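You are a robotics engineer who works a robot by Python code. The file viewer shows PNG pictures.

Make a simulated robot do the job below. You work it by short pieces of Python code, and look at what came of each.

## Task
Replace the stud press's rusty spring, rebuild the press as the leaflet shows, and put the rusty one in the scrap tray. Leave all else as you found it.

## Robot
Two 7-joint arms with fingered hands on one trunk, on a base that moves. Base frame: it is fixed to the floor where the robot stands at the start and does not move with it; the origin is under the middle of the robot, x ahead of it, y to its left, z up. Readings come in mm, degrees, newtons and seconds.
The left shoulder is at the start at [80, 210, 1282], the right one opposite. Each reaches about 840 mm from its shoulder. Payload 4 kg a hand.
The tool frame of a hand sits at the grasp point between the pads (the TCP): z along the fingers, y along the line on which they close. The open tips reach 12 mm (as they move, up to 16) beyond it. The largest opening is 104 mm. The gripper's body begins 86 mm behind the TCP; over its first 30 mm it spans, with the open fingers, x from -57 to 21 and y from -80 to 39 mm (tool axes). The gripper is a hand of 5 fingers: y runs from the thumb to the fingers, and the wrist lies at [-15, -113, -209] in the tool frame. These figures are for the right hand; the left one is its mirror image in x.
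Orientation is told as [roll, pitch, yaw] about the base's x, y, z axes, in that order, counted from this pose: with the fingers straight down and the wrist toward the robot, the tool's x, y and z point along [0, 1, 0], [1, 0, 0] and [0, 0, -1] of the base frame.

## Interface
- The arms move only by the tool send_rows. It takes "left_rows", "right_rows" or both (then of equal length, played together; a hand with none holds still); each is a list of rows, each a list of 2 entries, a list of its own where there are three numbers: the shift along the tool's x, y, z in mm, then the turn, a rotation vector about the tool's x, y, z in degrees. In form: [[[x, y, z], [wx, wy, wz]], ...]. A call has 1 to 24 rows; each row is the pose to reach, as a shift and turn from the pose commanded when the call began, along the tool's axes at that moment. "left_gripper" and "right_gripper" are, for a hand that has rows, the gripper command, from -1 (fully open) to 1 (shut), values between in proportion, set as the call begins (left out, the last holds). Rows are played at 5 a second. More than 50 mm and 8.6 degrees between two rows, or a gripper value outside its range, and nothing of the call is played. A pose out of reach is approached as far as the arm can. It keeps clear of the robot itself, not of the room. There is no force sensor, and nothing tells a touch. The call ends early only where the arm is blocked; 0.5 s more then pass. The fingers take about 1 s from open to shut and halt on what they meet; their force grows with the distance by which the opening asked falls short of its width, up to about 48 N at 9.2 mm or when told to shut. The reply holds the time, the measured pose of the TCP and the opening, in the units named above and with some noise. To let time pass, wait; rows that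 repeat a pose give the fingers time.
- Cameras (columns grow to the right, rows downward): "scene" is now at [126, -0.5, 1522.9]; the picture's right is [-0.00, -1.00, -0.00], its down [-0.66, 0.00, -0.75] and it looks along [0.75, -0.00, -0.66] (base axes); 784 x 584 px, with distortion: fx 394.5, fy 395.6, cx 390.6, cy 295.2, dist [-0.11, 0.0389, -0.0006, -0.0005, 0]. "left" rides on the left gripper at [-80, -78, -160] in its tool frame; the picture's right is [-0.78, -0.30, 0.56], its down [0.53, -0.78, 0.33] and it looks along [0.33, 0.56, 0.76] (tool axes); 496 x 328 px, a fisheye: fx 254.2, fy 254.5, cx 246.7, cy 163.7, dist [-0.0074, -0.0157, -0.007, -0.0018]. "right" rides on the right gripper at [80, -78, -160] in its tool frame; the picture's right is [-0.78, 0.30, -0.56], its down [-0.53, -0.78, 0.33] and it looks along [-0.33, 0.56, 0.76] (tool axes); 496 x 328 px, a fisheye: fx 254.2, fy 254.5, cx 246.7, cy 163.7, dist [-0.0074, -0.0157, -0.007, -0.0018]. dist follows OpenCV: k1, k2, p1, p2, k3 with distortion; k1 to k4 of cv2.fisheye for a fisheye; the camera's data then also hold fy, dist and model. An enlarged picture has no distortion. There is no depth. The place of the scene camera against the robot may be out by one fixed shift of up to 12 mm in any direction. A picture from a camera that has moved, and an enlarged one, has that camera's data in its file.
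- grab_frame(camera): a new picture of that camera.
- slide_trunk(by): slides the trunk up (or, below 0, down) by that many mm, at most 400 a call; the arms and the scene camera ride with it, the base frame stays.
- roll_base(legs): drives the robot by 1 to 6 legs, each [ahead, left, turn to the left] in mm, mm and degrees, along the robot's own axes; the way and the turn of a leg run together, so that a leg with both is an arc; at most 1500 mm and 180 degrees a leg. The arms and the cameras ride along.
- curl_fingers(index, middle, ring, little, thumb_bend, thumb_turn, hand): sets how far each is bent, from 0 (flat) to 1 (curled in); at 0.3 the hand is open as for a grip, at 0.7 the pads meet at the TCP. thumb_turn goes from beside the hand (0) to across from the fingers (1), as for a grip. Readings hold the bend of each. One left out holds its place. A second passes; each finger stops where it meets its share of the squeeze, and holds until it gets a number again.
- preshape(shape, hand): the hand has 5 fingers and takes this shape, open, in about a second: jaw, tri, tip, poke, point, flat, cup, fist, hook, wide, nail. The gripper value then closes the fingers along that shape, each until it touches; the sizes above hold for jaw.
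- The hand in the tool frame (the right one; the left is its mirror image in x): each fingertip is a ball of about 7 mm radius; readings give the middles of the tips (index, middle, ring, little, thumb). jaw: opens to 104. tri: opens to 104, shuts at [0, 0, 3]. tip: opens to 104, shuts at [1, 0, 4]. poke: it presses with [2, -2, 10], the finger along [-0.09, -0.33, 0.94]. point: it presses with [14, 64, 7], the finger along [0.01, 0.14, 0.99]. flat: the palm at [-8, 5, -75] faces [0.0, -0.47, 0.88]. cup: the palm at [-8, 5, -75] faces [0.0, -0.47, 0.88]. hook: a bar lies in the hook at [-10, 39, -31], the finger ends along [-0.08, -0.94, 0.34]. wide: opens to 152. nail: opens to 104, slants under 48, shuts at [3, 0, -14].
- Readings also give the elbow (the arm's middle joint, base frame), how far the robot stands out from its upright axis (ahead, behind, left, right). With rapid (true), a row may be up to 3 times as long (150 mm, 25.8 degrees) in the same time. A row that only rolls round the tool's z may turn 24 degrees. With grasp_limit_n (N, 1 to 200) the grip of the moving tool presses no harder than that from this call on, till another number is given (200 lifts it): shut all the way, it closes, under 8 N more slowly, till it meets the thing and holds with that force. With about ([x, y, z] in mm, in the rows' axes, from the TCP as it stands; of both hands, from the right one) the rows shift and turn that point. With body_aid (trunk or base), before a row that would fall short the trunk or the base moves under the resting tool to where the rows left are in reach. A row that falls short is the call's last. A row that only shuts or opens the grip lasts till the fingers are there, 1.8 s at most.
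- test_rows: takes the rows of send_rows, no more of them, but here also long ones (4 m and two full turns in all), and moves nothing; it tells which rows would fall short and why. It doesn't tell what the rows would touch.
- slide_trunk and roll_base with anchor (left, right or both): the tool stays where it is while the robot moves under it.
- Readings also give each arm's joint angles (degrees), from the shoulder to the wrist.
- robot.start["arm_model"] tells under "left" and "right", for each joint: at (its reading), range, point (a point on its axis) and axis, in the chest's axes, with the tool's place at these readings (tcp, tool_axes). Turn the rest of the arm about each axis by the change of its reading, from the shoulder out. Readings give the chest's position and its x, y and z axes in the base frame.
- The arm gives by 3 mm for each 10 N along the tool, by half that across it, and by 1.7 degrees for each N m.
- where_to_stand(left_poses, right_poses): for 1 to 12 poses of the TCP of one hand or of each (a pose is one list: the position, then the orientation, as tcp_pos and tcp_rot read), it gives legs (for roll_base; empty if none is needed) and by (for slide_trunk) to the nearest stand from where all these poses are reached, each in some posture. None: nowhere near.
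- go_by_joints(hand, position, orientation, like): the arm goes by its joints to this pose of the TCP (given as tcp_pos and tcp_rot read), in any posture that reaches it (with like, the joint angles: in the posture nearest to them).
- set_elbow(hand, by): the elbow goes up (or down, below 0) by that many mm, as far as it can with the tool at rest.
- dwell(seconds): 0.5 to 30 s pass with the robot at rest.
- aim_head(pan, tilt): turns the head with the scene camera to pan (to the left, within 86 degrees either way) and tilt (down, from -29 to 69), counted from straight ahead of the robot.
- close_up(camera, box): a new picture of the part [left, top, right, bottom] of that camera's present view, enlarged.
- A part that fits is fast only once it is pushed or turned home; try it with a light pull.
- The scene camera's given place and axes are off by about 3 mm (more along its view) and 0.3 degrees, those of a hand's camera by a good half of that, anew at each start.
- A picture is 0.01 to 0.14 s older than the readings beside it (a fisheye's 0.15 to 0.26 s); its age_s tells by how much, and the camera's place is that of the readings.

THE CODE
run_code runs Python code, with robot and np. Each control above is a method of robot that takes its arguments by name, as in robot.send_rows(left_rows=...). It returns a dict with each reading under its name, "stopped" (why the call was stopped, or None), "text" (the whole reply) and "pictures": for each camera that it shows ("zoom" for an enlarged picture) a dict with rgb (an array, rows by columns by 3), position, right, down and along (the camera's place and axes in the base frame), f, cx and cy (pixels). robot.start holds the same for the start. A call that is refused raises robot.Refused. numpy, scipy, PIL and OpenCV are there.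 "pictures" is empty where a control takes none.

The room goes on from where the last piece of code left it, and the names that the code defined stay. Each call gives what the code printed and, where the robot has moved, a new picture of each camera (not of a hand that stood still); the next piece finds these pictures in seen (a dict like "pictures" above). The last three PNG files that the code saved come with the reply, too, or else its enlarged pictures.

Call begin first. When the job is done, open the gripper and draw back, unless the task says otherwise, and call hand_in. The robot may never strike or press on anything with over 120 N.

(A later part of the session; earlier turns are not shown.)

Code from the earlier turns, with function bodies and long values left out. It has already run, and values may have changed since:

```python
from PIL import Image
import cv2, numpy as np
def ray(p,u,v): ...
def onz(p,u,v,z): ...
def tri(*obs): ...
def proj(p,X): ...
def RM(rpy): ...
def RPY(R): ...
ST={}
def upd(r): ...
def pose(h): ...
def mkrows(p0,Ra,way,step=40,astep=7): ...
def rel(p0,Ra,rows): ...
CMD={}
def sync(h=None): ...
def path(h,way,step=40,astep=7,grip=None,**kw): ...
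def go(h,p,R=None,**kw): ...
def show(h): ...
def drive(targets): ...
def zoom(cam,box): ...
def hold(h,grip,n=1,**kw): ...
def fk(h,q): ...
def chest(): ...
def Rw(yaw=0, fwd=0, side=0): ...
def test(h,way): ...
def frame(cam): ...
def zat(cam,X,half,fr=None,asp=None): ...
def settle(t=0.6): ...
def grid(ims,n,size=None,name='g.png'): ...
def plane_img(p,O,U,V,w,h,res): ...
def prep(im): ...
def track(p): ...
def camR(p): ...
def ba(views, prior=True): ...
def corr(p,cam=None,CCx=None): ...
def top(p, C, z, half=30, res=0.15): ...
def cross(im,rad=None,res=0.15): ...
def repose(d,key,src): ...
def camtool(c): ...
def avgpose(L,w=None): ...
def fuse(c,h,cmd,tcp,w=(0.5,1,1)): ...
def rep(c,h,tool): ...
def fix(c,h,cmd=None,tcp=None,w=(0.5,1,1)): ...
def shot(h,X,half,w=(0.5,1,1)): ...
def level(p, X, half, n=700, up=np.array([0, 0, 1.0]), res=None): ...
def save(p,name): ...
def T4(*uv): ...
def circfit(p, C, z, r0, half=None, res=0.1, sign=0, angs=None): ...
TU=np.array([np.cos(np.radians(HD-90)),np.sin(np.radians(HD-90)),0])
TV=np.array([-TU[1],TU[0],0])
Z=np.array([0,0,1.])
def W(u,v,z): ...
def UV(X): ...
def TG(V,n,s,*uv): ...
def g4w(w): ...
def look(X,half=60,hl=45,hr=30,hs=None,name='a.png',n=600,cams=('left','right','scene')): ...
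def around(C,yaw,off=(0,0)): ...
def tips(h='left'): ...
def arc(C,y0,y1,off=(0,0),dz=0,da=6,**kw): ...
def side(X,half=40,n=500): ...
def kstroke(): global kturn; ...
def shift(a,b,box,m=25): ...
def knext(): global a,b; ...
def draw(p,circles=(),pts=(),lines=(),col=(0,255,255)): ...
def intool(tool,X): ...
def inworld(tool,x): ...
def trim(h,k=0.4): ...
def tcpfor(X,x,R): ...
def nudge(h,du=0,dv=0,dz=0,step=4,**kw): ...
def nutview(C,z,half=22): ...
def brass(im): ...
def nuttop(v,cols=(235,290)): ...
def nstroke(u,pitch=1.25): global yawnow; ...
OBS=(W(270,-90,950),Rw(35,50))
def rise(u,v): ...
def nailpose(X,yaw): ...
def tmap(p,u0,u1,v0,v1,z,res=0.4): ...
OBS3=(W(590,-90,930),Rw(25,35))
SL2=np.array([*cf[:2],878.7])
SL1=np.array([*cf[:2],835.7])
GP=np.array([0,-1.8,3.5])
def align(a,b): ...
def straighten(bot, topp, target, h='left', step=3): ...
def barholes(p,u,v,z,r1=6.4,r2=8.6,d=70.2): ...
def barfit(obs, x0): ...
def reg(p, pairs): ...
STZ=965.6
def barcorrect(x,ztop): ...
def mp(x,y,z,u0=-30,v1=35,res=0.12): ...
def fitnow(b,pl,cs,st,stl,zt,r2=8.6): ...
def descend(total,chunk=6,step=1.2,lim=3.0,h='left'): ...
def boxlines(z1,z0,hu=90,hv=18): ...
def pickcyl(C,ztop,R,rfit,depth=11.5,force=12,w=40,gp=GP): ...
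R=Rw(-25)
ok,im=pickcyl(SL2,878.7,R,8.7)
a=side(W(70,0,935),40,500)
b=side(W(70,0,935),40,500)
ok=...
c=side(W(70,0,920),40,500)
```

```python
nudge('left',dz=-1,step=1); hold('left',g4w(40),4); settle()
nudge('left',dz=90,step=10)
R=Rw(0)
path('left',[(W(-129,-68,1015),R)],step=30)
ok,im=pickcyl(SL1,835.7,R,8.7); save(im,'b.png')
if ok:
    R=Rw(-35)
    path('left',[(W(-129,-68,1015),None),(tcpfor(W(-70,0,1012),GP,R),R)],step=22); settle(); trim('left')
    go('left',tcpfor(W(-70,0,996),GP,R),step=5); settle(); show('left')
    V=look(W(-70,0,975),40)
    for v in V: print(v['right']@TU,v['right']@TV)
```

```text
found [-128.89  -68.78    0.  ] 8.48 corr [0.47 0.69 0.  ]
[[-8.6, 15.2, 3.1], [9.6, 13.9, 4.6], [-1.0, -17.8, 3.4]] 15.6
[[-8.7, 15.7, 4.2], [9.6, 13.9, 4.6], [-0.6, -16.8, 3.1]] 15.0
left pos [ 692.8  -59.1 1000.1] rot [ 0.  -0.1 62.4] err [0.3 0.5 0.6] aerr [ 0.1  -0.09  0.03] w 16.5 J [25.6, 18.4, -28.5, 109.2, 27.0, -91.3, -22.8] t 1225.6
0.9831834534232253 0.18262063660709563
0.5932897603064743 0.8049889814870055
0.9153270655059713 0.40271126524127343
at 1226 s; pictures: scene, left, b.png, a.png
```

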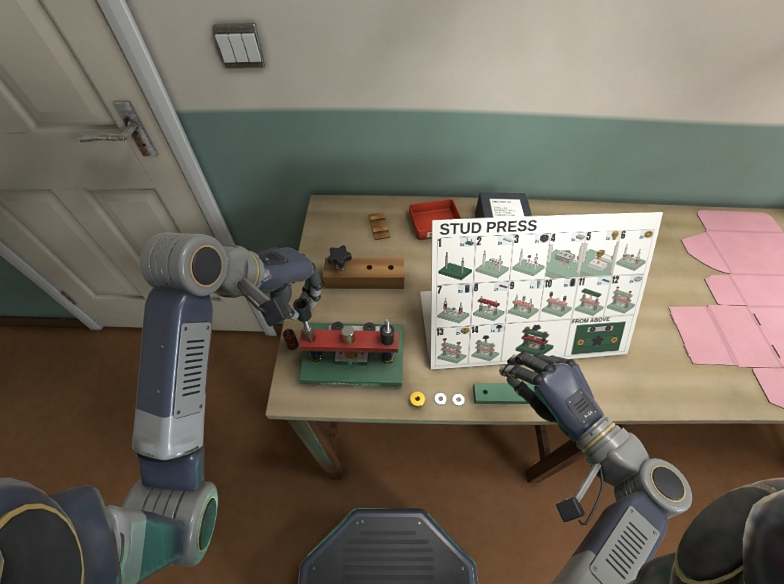

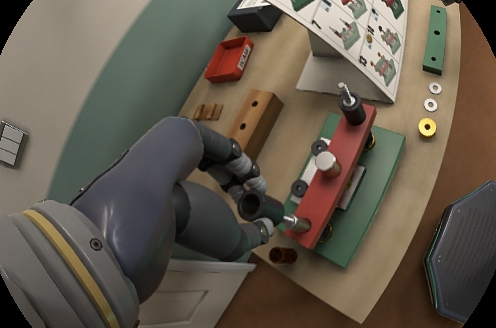

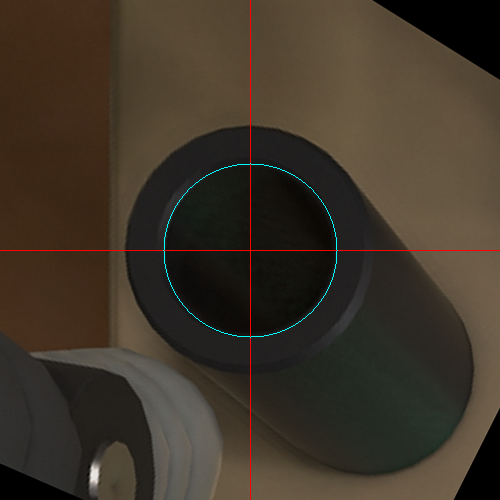

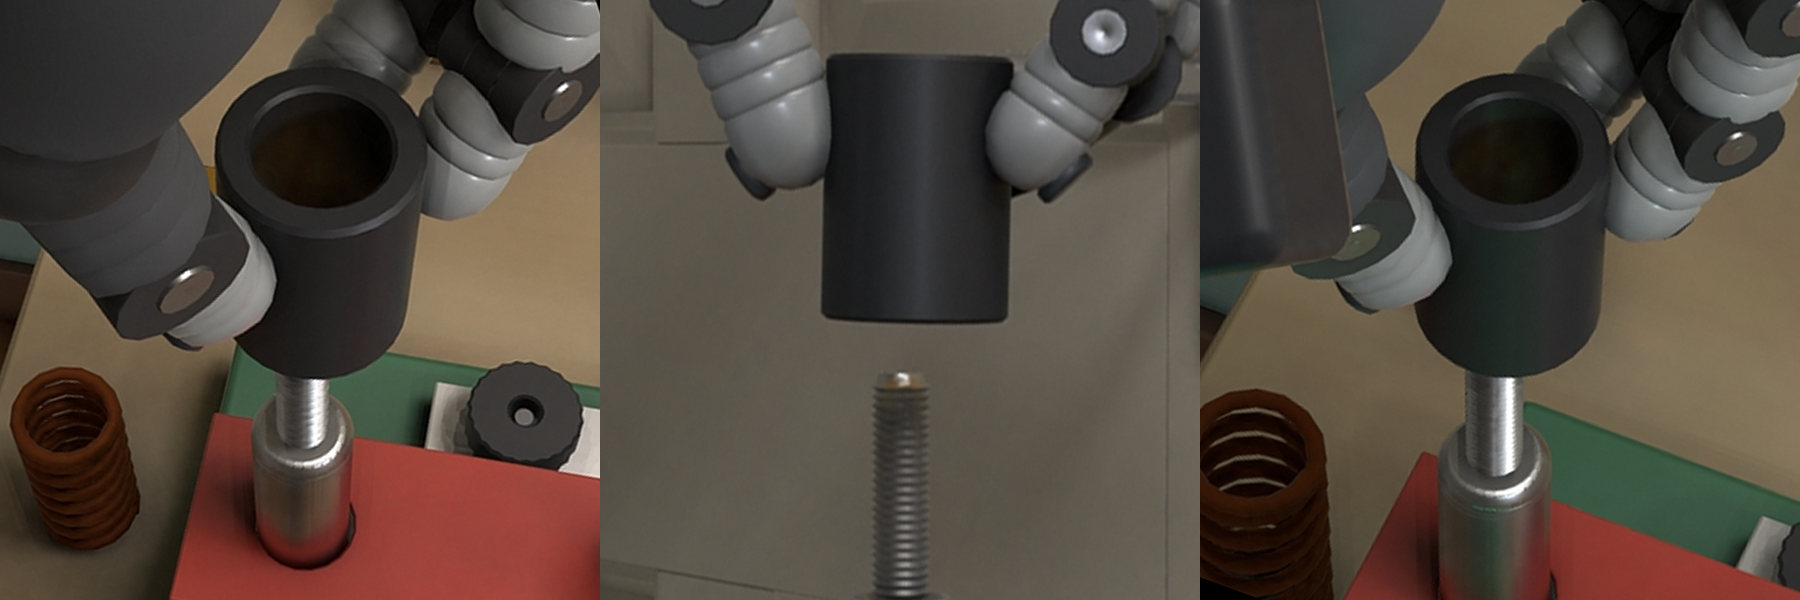

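```python
straighten(W(-68.6,1.2,972.2),W(-67.95,1.6,1007.2),W(-70,0,971)); nudge('left',dz=-32,step=3); settle(); show('left')
V=look(W(-70,0,945),40)
```

```text
left pos [691.5 -60.7 966.5] rot [-0.5 -0.8 62.5] err [0.7  0.64 0.21] aerr [-0.29  0.12  0.13] w 15.5 J [27.0, 13.0, -28.1, 106.7, 26.3, -85.1, -27.9] t 1229.3
at 1229 s; pictures: scene, left, a.png
```

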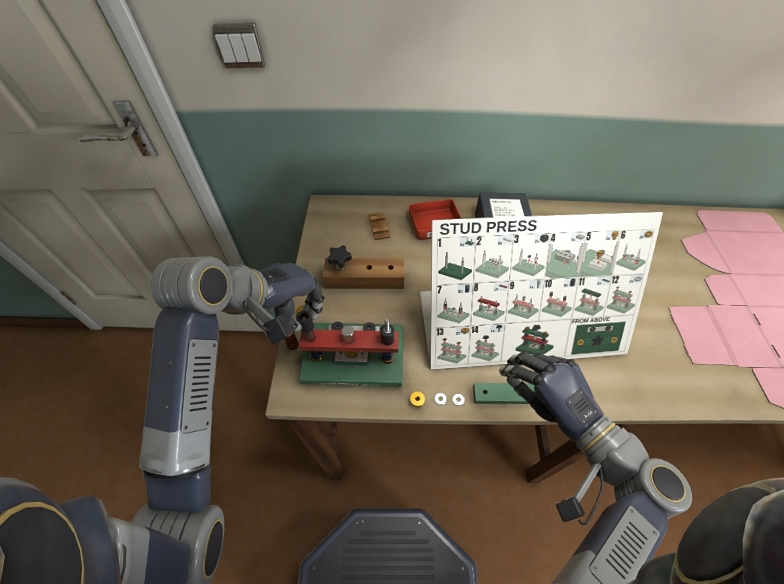

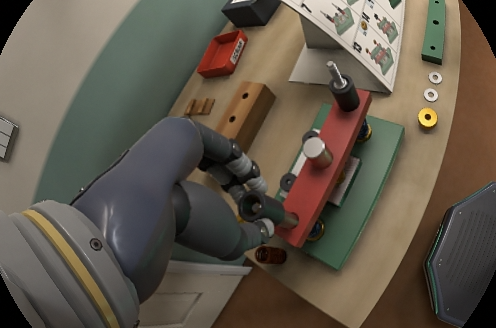

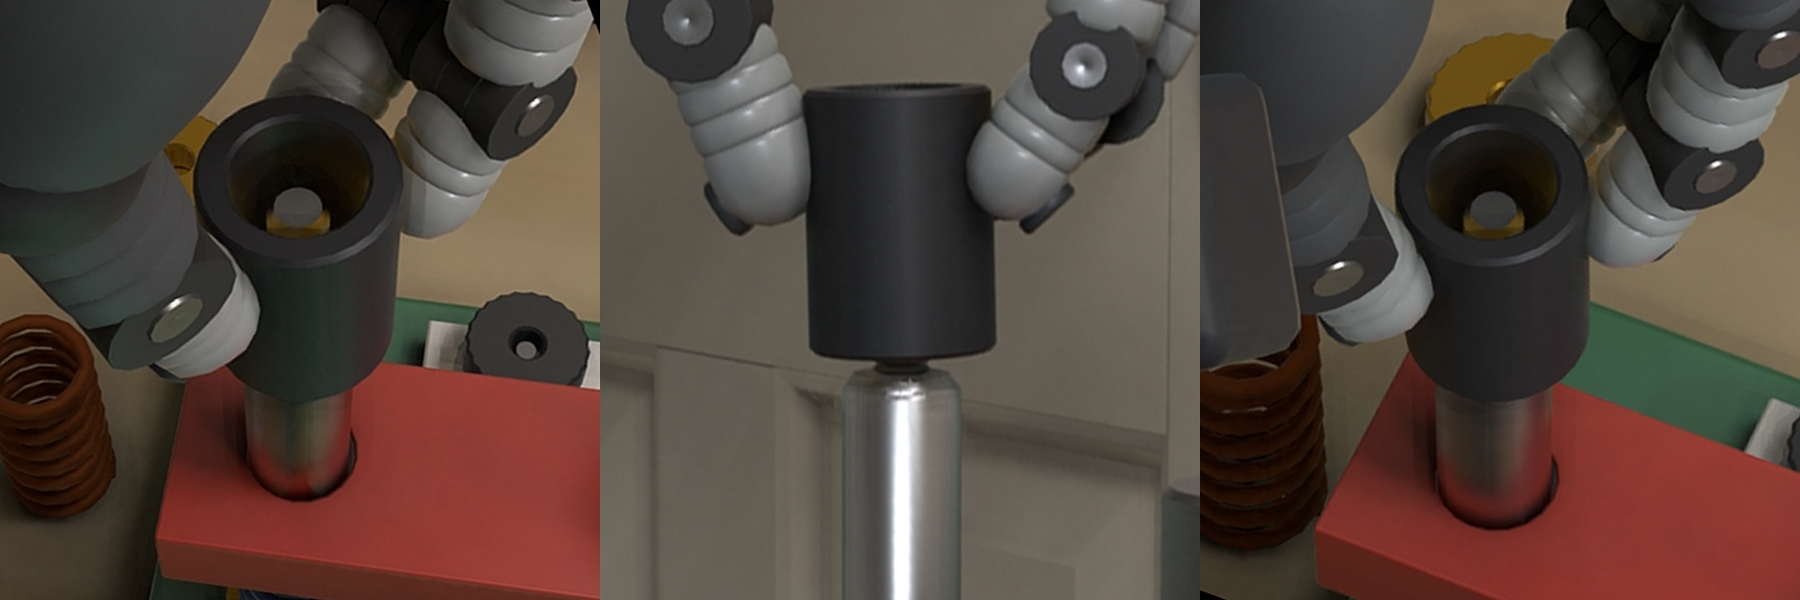

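```python
nudge('left',-0.2,0.1,0)
ok=descend(10,chunk=5,step=1,lim=2.5); settle(); b=side(W(-70,0,935),40,500); show('left')
if ok: ok=descend(30,chunk=6,step=1.5,lim=2.5); settle()
c=side(W(-70,0,920),40,500); show('left'); print(tips())
grid([b,c],2,None,'a.png')
if ok:
    hold('left',g4w(40),4); settle(); nudge('left',dz=90,step=10); settle()
    d=side(W(0,0,920),100,900); save(d,'c.png')
    go('right',*OBS3); settle(); trim('right')
    RB=Rw(-0.3)
    path('left',[(W(-50,-65,1010),Rw(0)),(W(328,-65.5,1010),RB),(W(328,-65.5,860),None)],step=30,grip=g4w(52)); settle(); trim('left')
    go('left',W(328,-65.5,835),step=10); settle(); trim('left')
    p=shot('left',W(362,-66,816),70); A,B=barholes(p,327.7,-65.5,816.5,r2=4.7); save(tmap(p,290,430,-100,-30,816.5,0.15),'b.png')
```

```text
left pos [689.5 -60.  957.2] rot [-0.5 -0.8 62.5] err [-1.09  1.27  0.91] aerr [-0.29  0.12  0.13] w 18.0 J [27.2, 11.9, -28.0, 105.7, 26.1, -83.5, -29.2] t 1232.9
left pos [691.9 -60.  927. ] rot [-0.4 -0.8 62.5] err [1.31 1.27 0.71] aerr [-0.25  0.21  0.13] w 17.7 J [27.5, 8.8, -27.8, 102.3, 25.4, -78.3, -32.6] t 1239.0
[[-7.5, 15.0, 2.8], [8.6, 11.6, 3.1], [-0.4, -17.4, 2.6]]
holes [327.38 -65.98 816.5 ] 6.47 [397.77 -66.23 816.5 ] 4.73 d 70.39 yaw -0.2 tcp [328.44 -65.26 835.93]
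at 1255 s; pictures: scene, right, left, a.png, c.png, b.png
```

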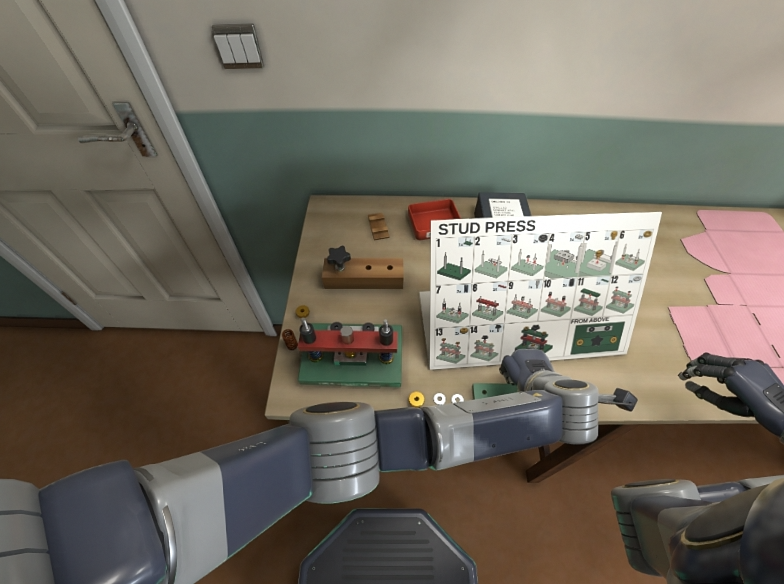

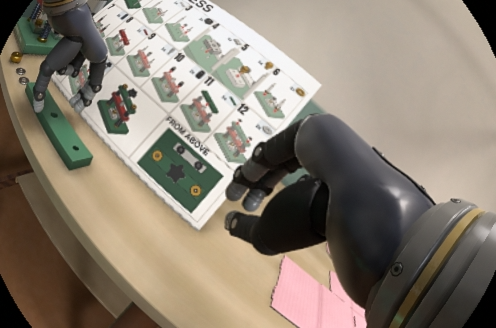

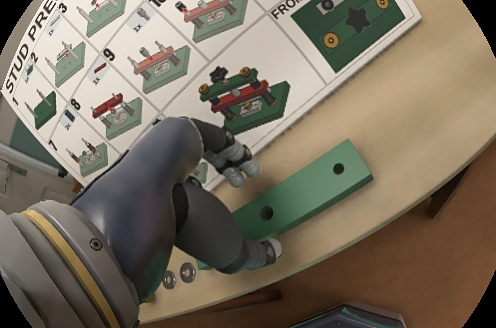

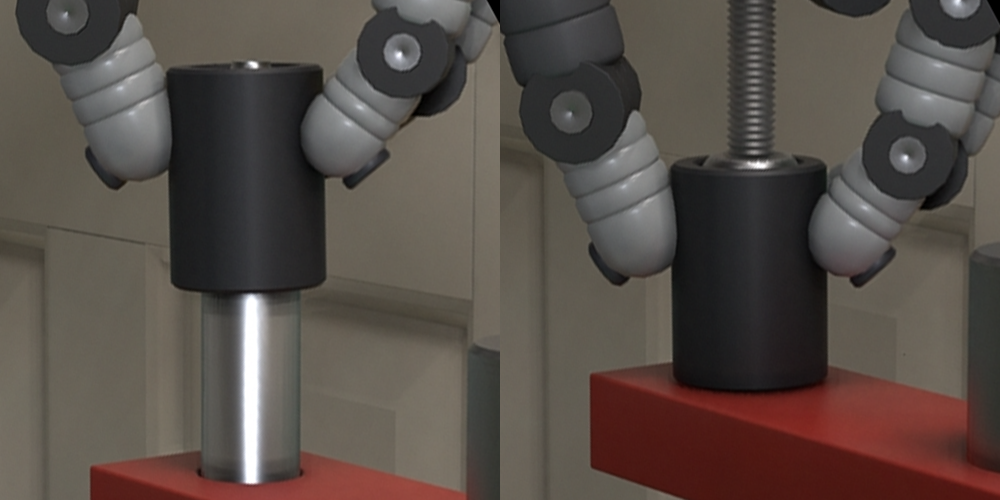

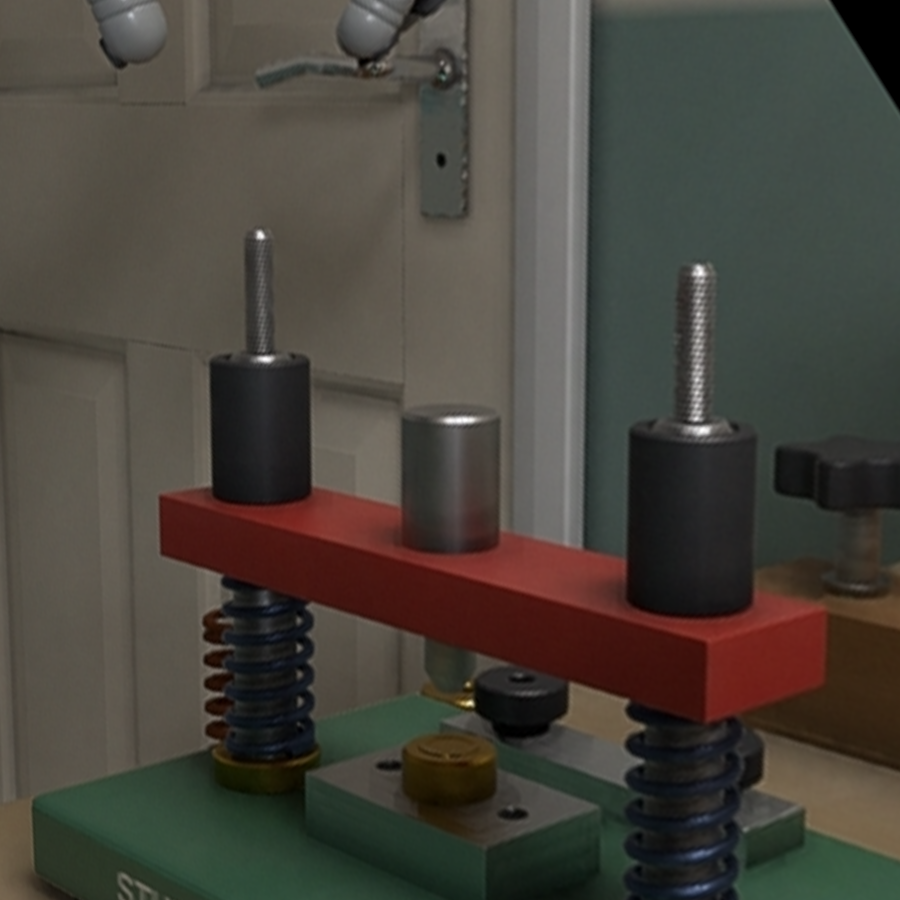

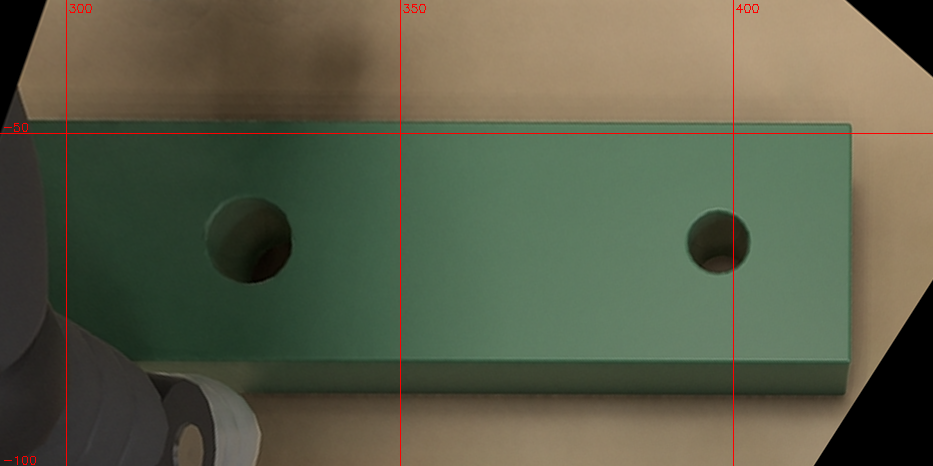

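```python
nudge('left',-0.7,-0.4,0); nudge('left',dz=-21.5,step=5); settle(); show('left')
hold('left',1,5,grasp_limit_n=22); settle(); print(tips(),ST['left_grip_width'])
nudge('left',dz=15,step=2); settle(); print(tips(),ST['left_grip_width']); a=side(W(328,-65,820),110,600); save(a,'c.png')
if ST['left_grip_width']>20:
    path('left',[(W(328,-65,1000),None),(W(0,-65,1000),Rw(0)),(W(0,0,1000),None)],step=18)
    go('right',*OBS); settle(); trim('right'); trim('left')
    go('left',W(0,0,986),step=3); settle(1.0); show('left'); print(tips())
    pl=shot('left',W(35,0,988),75); b=side(W(0,0,965),100,900)
    save(b,'a.png'); save(tmap(pl,-30,100,-35,35,987,0.12),'b.png')
```

```text
left pos [1093.8  -75.4  814.7] rot [ 0.1 -0.2 97. ] err [-0.5   0.54  0.78] aerr [ 0.07  0.09 -0.  ] w 51.5 J [-54.1, 46.6, -42.1, 32.2, -8.7, -67.1, 88.6] t 1257.5
[[-7.9, 22.4, 4.2], [9.6, 22.6, 3.4], [0.1, -22.4, 3.4]] 29.2
[[-7.9, 22.4, 4.2], [9.6, 22.6, 3.4], [0.1, -22.4, 3.4]] 29.1
left pos [763.  -53.3 986.3] rot [-0.2  0.  97.4] err [ 1.9 -1.   0.3] aerr [ 0.06 -0.16  0.06] w 27.5 J [7.7, 16.7, -38.0, 109.4, -8.0, -90.3, 28.8] t 1277.2
[[-7.6, 21.5, 4.0], [9.1, 21.1, 3.7], [-1.9, -23.9, 2.6]]
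at 1277 s; pictures: scene, right, left, c.png, a.png, b.png
```

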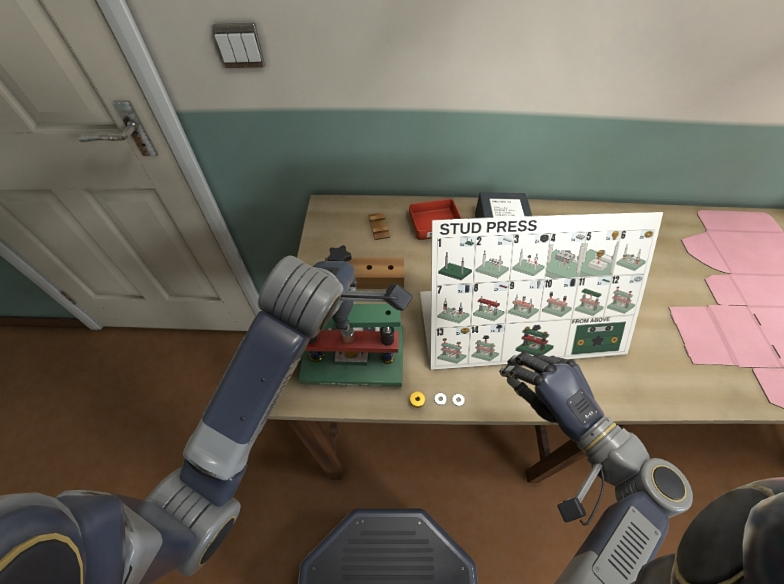

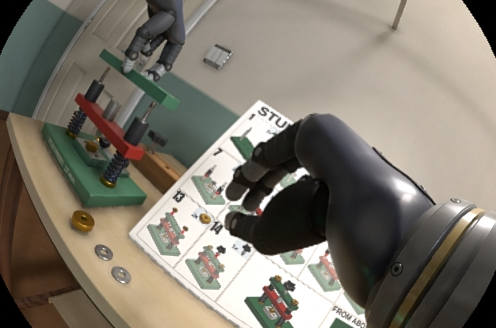

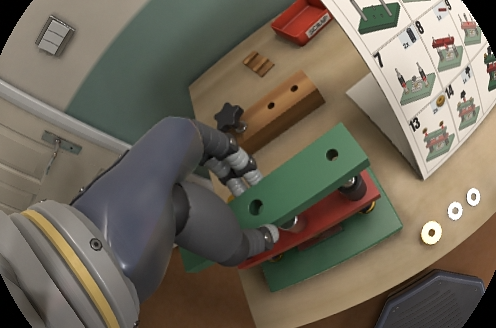

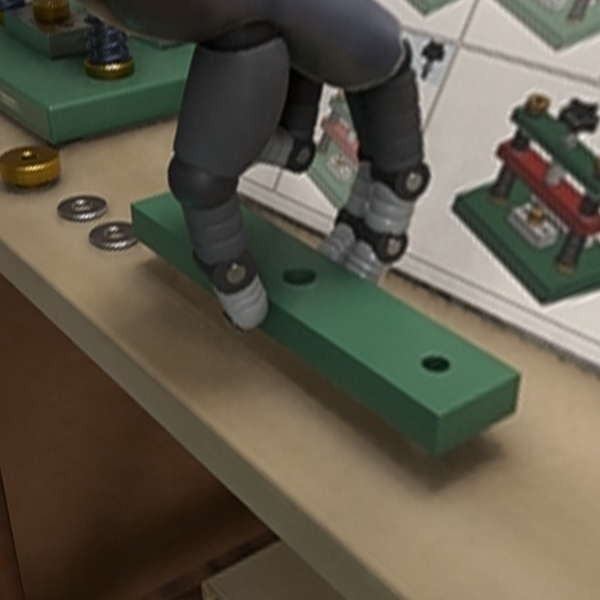

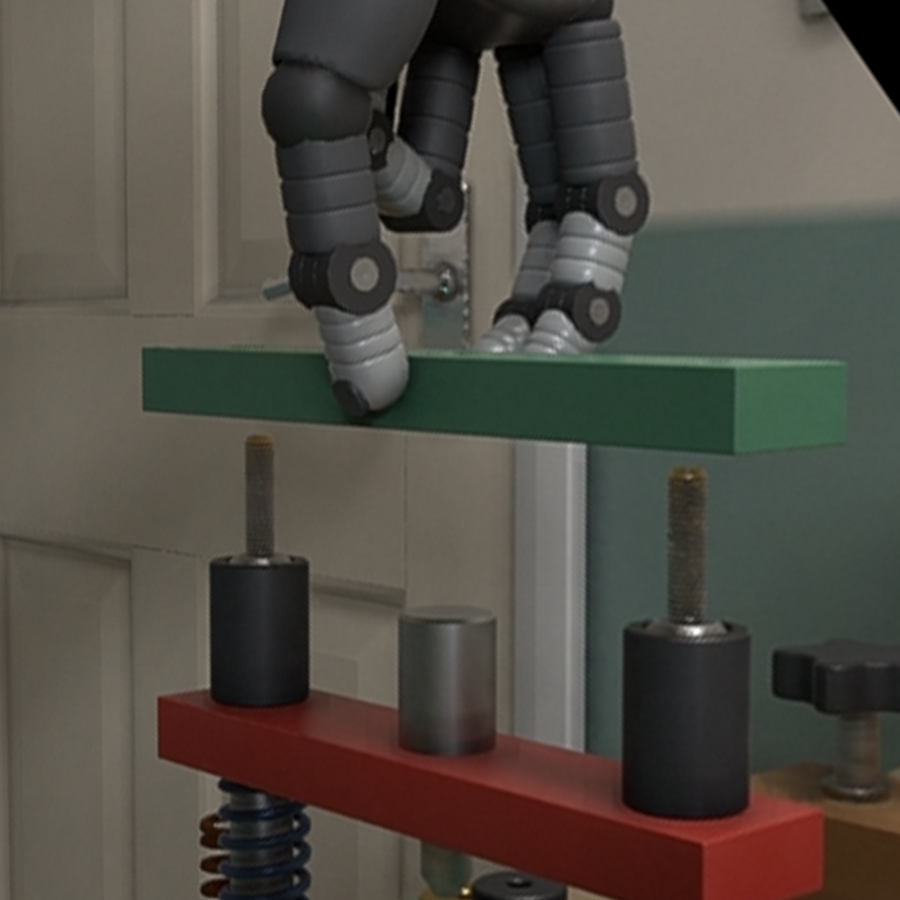

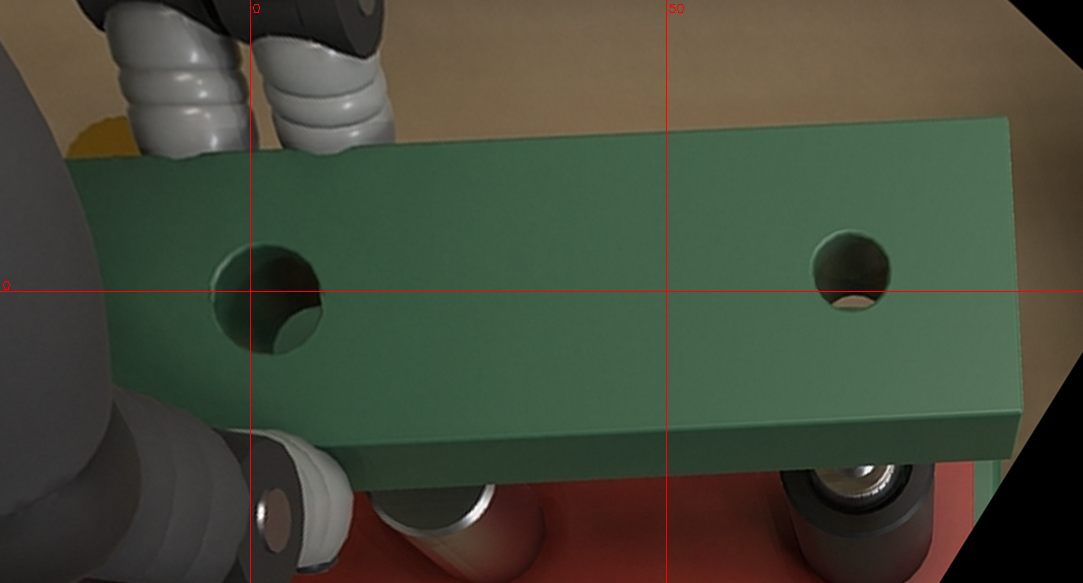

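```python
import inspect
print(cs if 'cs' in globals() else None, st if 'st' in globals() else None)
save(b,'b.png')
```

```text
None None
at 1277 s; pictures: b.png
```

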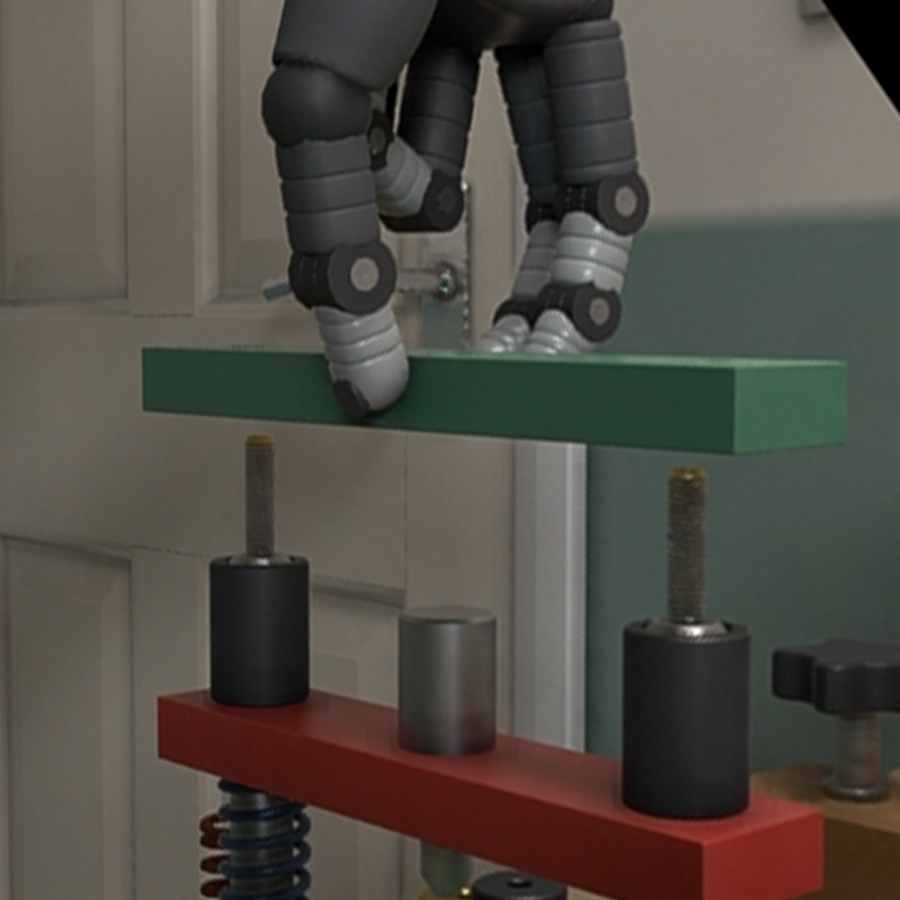

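```python
cs=[(143,348),(143,410),(735,367),(734,455),(847,363),(845,443)]; st=[(259,436),(687,469)]
def fitg(b,pl,cs,st,zt,s1=(0,0),s2=(70,0),r1=6.4,r2=4.7):
    bb=reg(b,[(W(-70,0,STZ),st[0]),(W(70,0,STZ),st[1])])
    c1=circfit(pl,W(*s1,0),zt,r1); c2=circfit(pl,W(*s2,0),zt,r2)
    A,B=UV([*c1[:2],zt]),UV([*c2[:2],zt]); print('holes',A,c1[2].round(2),B,c2[2].round(2),'d',np.linalg.norm(A-B).round(2),'yaw',np.degrees(np.arctan2(*(B-A)[1::-1])).round(2))
    Ps=[(-90,-18,0),(-90,-18,-16),(90,-18,0),(90,-18,-16),(90,18,0),(90,18,-16)]
    obs=[(bb,P,c) for P,c in zip(Ps,cs)]+[(pl,(0,0,0),proj(pl,W(*A))[0]),(pl,(70,0,0),proj(pl,W(*B))[0])]
    return barfit(obs,[0,0,zt])
xb=fitg(b,pl,cs,st,987,(2,-1),(72,2.4))
Image.fromarray(tmap(pl,-100,110,-50,50,987,0.2)).save('a.png')
```

```text
reg [ 0.87 -0.59  0.84 -0.8 ]
holes [  2.16  -0.97 987.  ] 6.59 [ 72.13   2.52 987.  ] 4.62 d 70.05 yaw 2.86
fit [  2.32  -0.72 987.18   0.59   0.67   2.92] res [-0.2  -0.29  0.01  0.34 -0.05 -0.07 -0.09  0.1  -0.09 -0.26  0.01  0.27
 -0.05 -0.33  0.1  -0.08]
L hole bottom [-67.78  -4.13 971.97] R hole bottom [ 72.03   3.01 970.39]
at 1277 s; pictures: a.png
```

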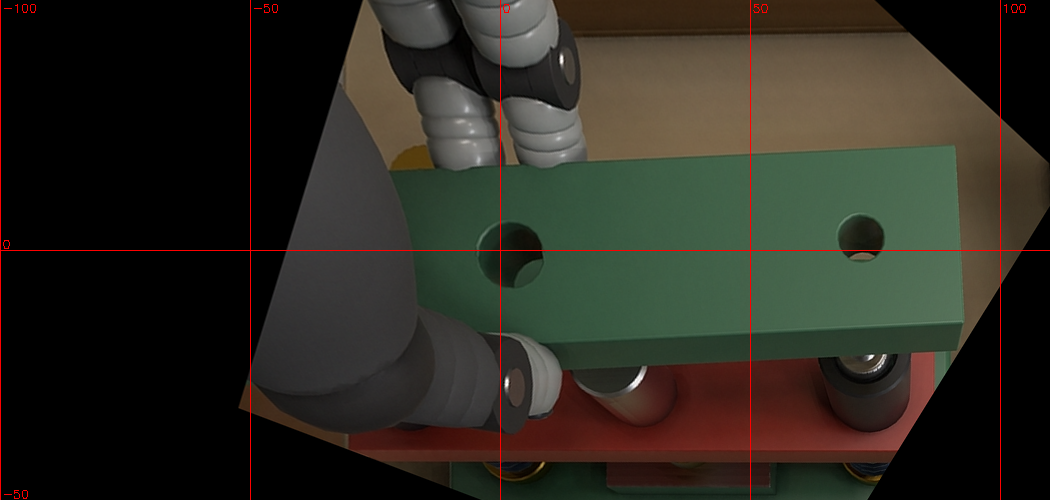

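```python
barcorrect(xb,985); settle(1)
b=side(W(0,0,965),100,900); pl=shot('left',W(35,0,985),90)
save(b,'b.png'); Image.fromarray(tmap(pl,-100,110,-50,50,985,0.2)).save('a.png'); show('left')
```

```text
left pos [758.1 -51.4 984.2] rot [-0.8  0.7 94.6] err [-0.65  0.37  0.41] aerr [-0.08 -0.09  0.19] w 27.6 J [9.3, 16.4, -37.1, 109.4, -4.6, -89.1, 24.7] t 1279.5
at 1280 s; pictures: scene, left, b.png, a.png
```

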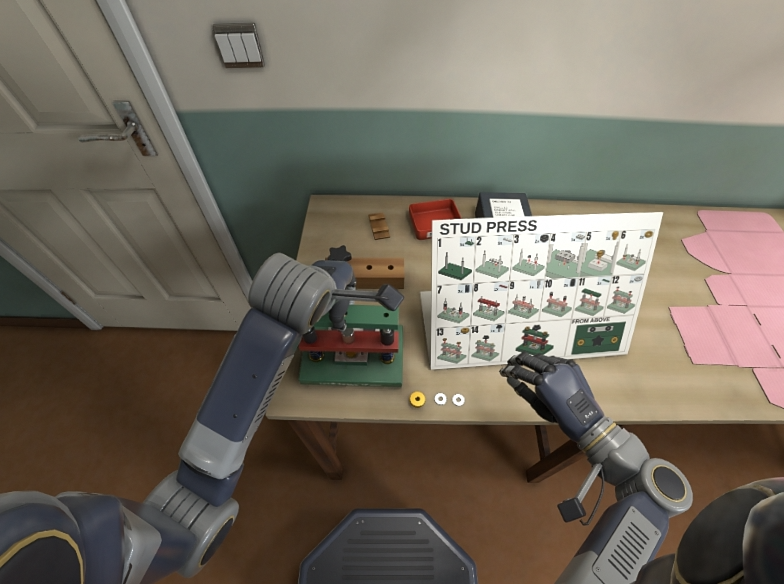

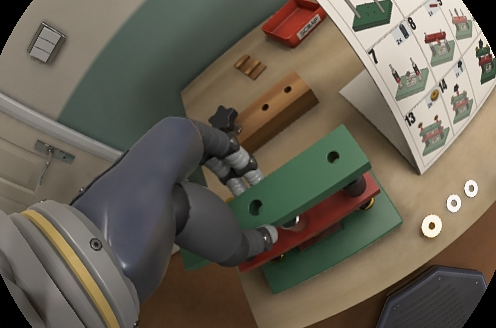

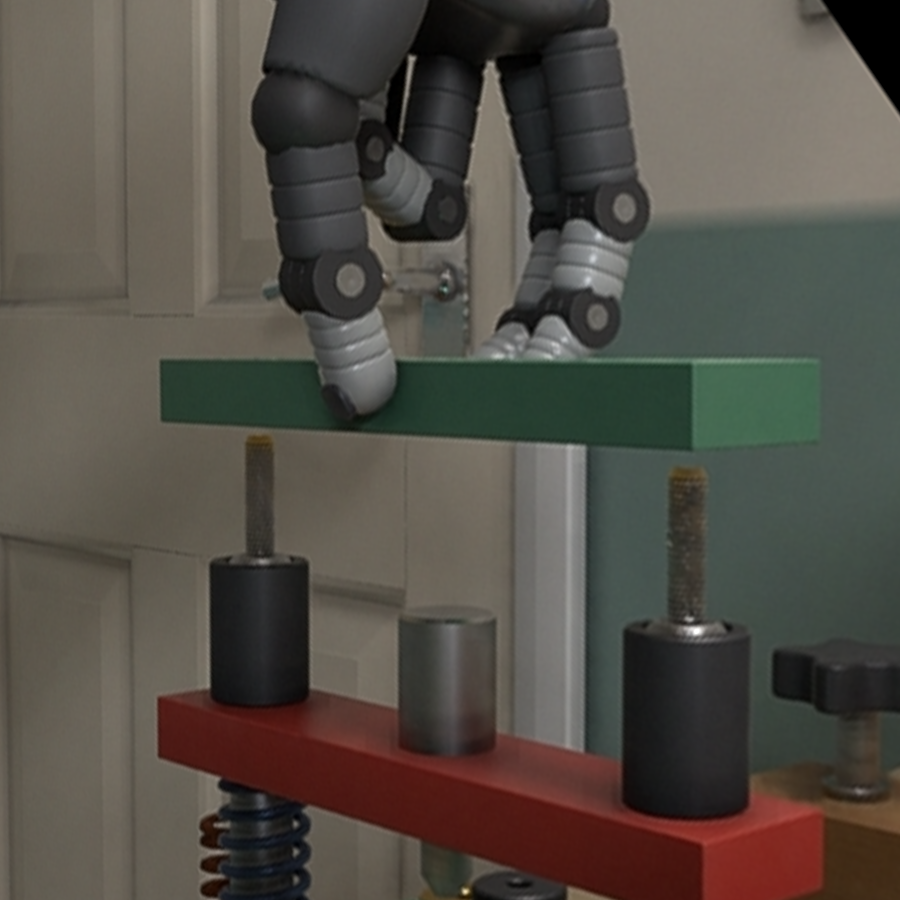

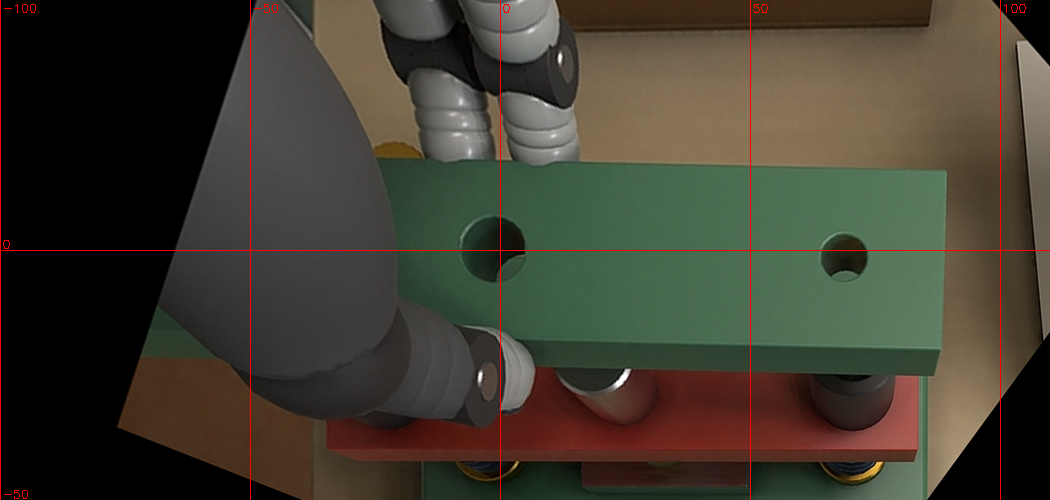

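```python
cs=[(161,360),(161,421),(692,361),(692,449),(820,359),(819,440)]; st=[(259,436),(687,469)]
xb=fitg(b,pl,cs,st,985.5,(-1.6,0.3),(69,-1.3))
```

```text
reg [ 0.87 -0.59  0.84 -0.8 ]
holes [ -1.05  -0.13 985.5 ] 6.54 [ 68.76  -1.71 985.5 ] 4.71 d 69.83 yaw -1.3
fit [ -0.81   0.07 985.99   0.09  -0.72  -1.8 ] res [-0.28 -0.25  0.02  0.34 -0.17 -0.08 -0.14  0.17 -0.19 -0.22 -0.03  0.28
 -0.14 -0.39  0.21 -0.41]
L hole bottom [-70.57   2.3  969.12] R hole bottom [ 69.35  -2.11 970.86]
at 1280 s; pictures: none, as the robot has not moved
```

```python
x=xb.copy(); x[3:]*=[0,0.7,0.65]; x[0]=-0.7; x[1]=0
barcorrect(x,985); settle(1)
b=side(W(0,0,965),100,900); pl=shot('left',W(35,0,985),90)
save(b,'b.png'); Image.fromarray(tmap(pl,-100,110,-50,50,985,0.2)).save('a.png'); show('left')
```

```text
left pos [760.  -51.  983.1] rot [-0.2  0.9 95.4] err [0.59 0.72 0.29] aerr [-0.27 -0.01 -0.19] w 27.7 J [8.6, 16.8, -37.4, 109.0, -5.7, -89.6, 26.1] t 1281.1
at 1281 s; pictures: scene, b.png, a.png
```

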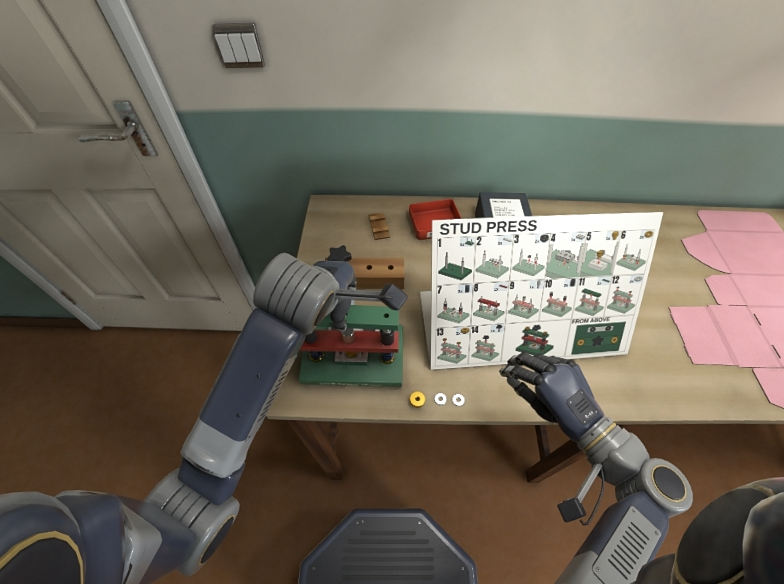

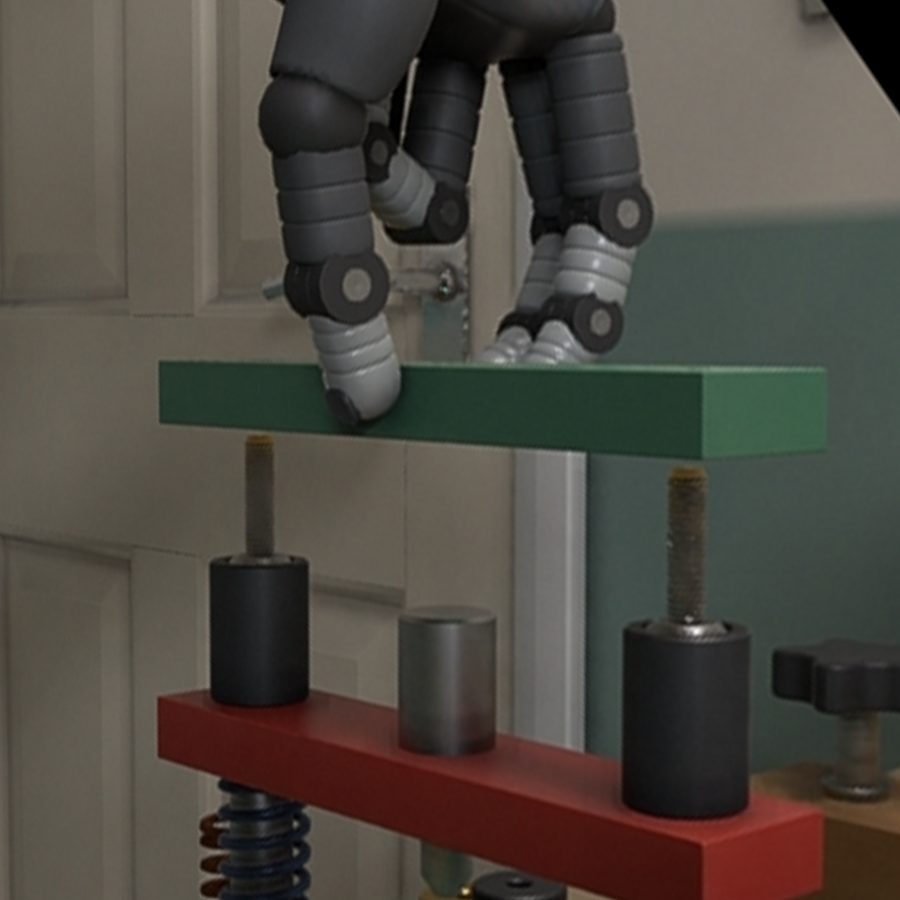

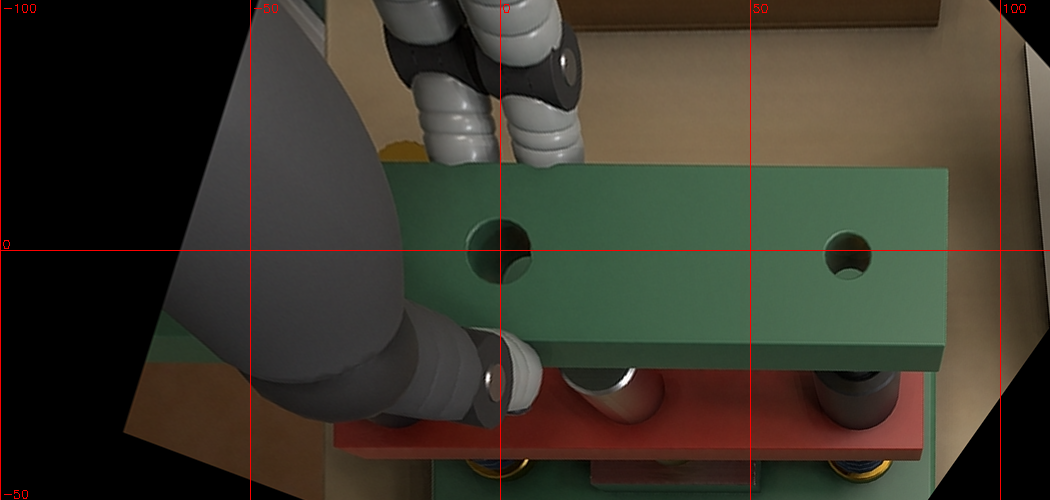

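```python
cs=[(160,361),(160,422),(702,371),(701,459),(826,367),(825,449)]
xb=fitg(b,pl,cs,st,984.7,(0,0),(69.5,-1))
```

```text
reg [ 0.87 -0.59  0.84 -0.8 ]
holes [ -0.23  -0.15 984.7 ] 6.53 [ 69.52  -0.95 984.7 ] 4.69 d 69.75 yaw -0.66
fit [ -0.05   0.26 985.05   0.35  -0.21  -1.07] res [-0.33 -0.26 -0.04  0.38 -0.31 -0.07 -0.16  0.16 -0.07 -0.11  0.01  0.16
 -0.19 -0.51  0.26 -0.4 ]
L hole bottom [-69.98   1.66 968.8 ] R hole bottom [ 70.    -0.95 969.31]
at 1281 s; pictures: none, as the robot has not moved
```

```python
barcorrect(np.array([0,0.1,985,0,0,-0.6]),984); settle(0.6)
print(descend(7,chunk=3.5,step=0.9)); settle()
b=side(W(0,0,965),100,900); pl=shot('left',W(35,0,977),90)
save(b,'b.png'); Image.fromarray(tmap(pl,-100,110,-50,50,977,0.2)).save('a.png'); show('left')
```

```text
True
left pos [759.3 -52.  975. ] rot [-0.2  0.9 96. ] err [-0.12 -0.17  0.19] aerr [-0.27 -0.01 -0.19] w 27.8 J [8.6, 15.7, -37.5, 108.1, -6.7, -88.2, 26.7] t 1284.9
at 1285 s; pictures: scene, left, b.png, a.png
```

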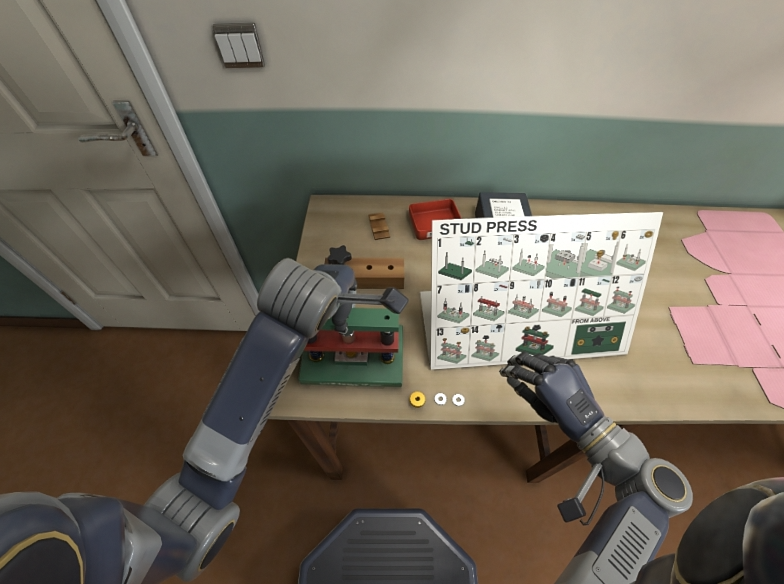

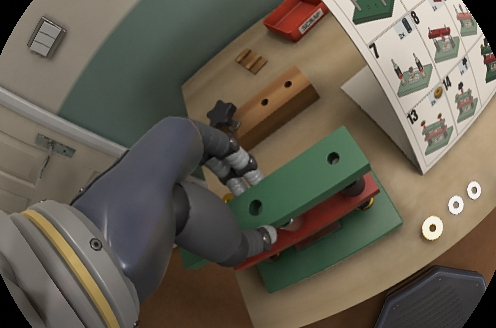

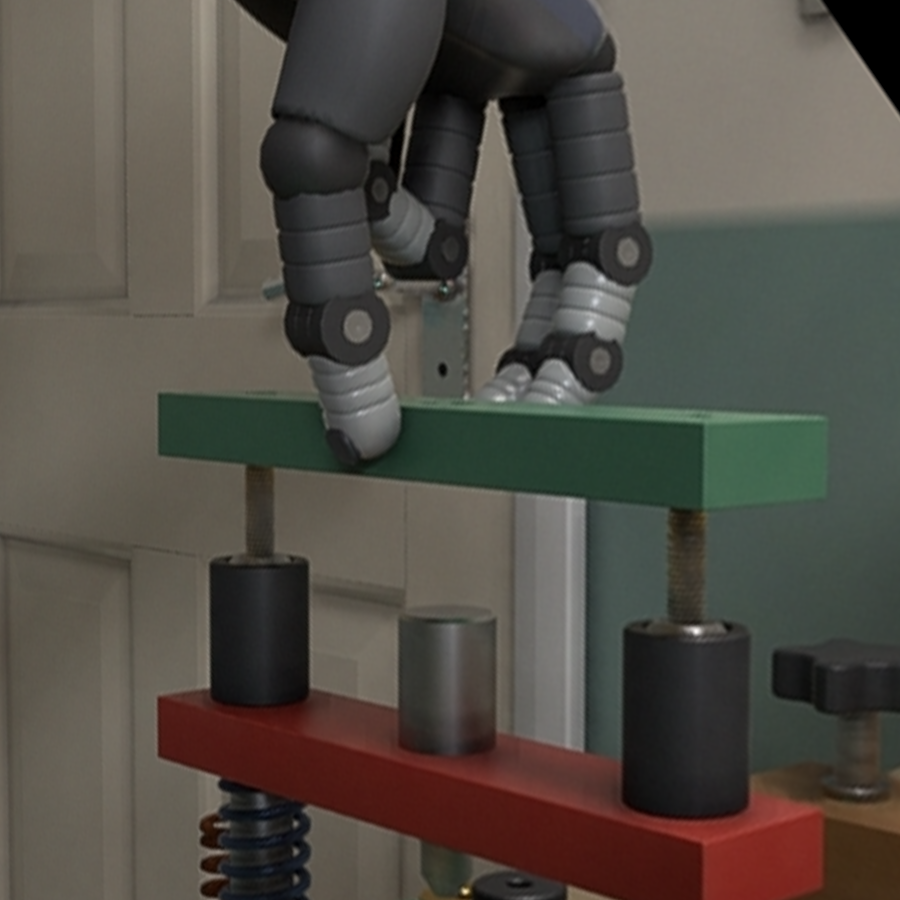

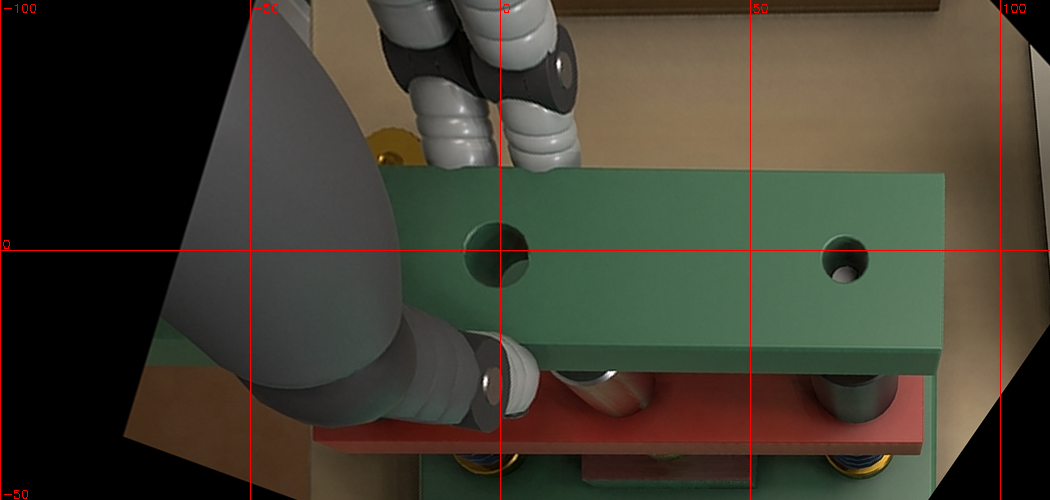

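```python
print(descend(23,chunk=6,step=1.5,lim=2.5)); settle()
b=side(W(0,0,945),100,900); pl=shot('left',W(35,0,954),90)
save(b,'b.png'); Image.fromarray(tmap(pl,-100,110,-50,50,954,0.2)).save('a.png'); show('left')
```

```text
True
left pos [759.4 -50.6 952.8] rot [-0.2  0.9 96. ] err [-0.02  1.23  0.99] aerr [-0.27 -0.01 -0.19] w 26.5 J [9.2, 12.6, -37.6, 106.0, -8.1, -83.4, 26.2] t 1290.2
at 1290 s; pictures: scene, left, b.png, a.png
```

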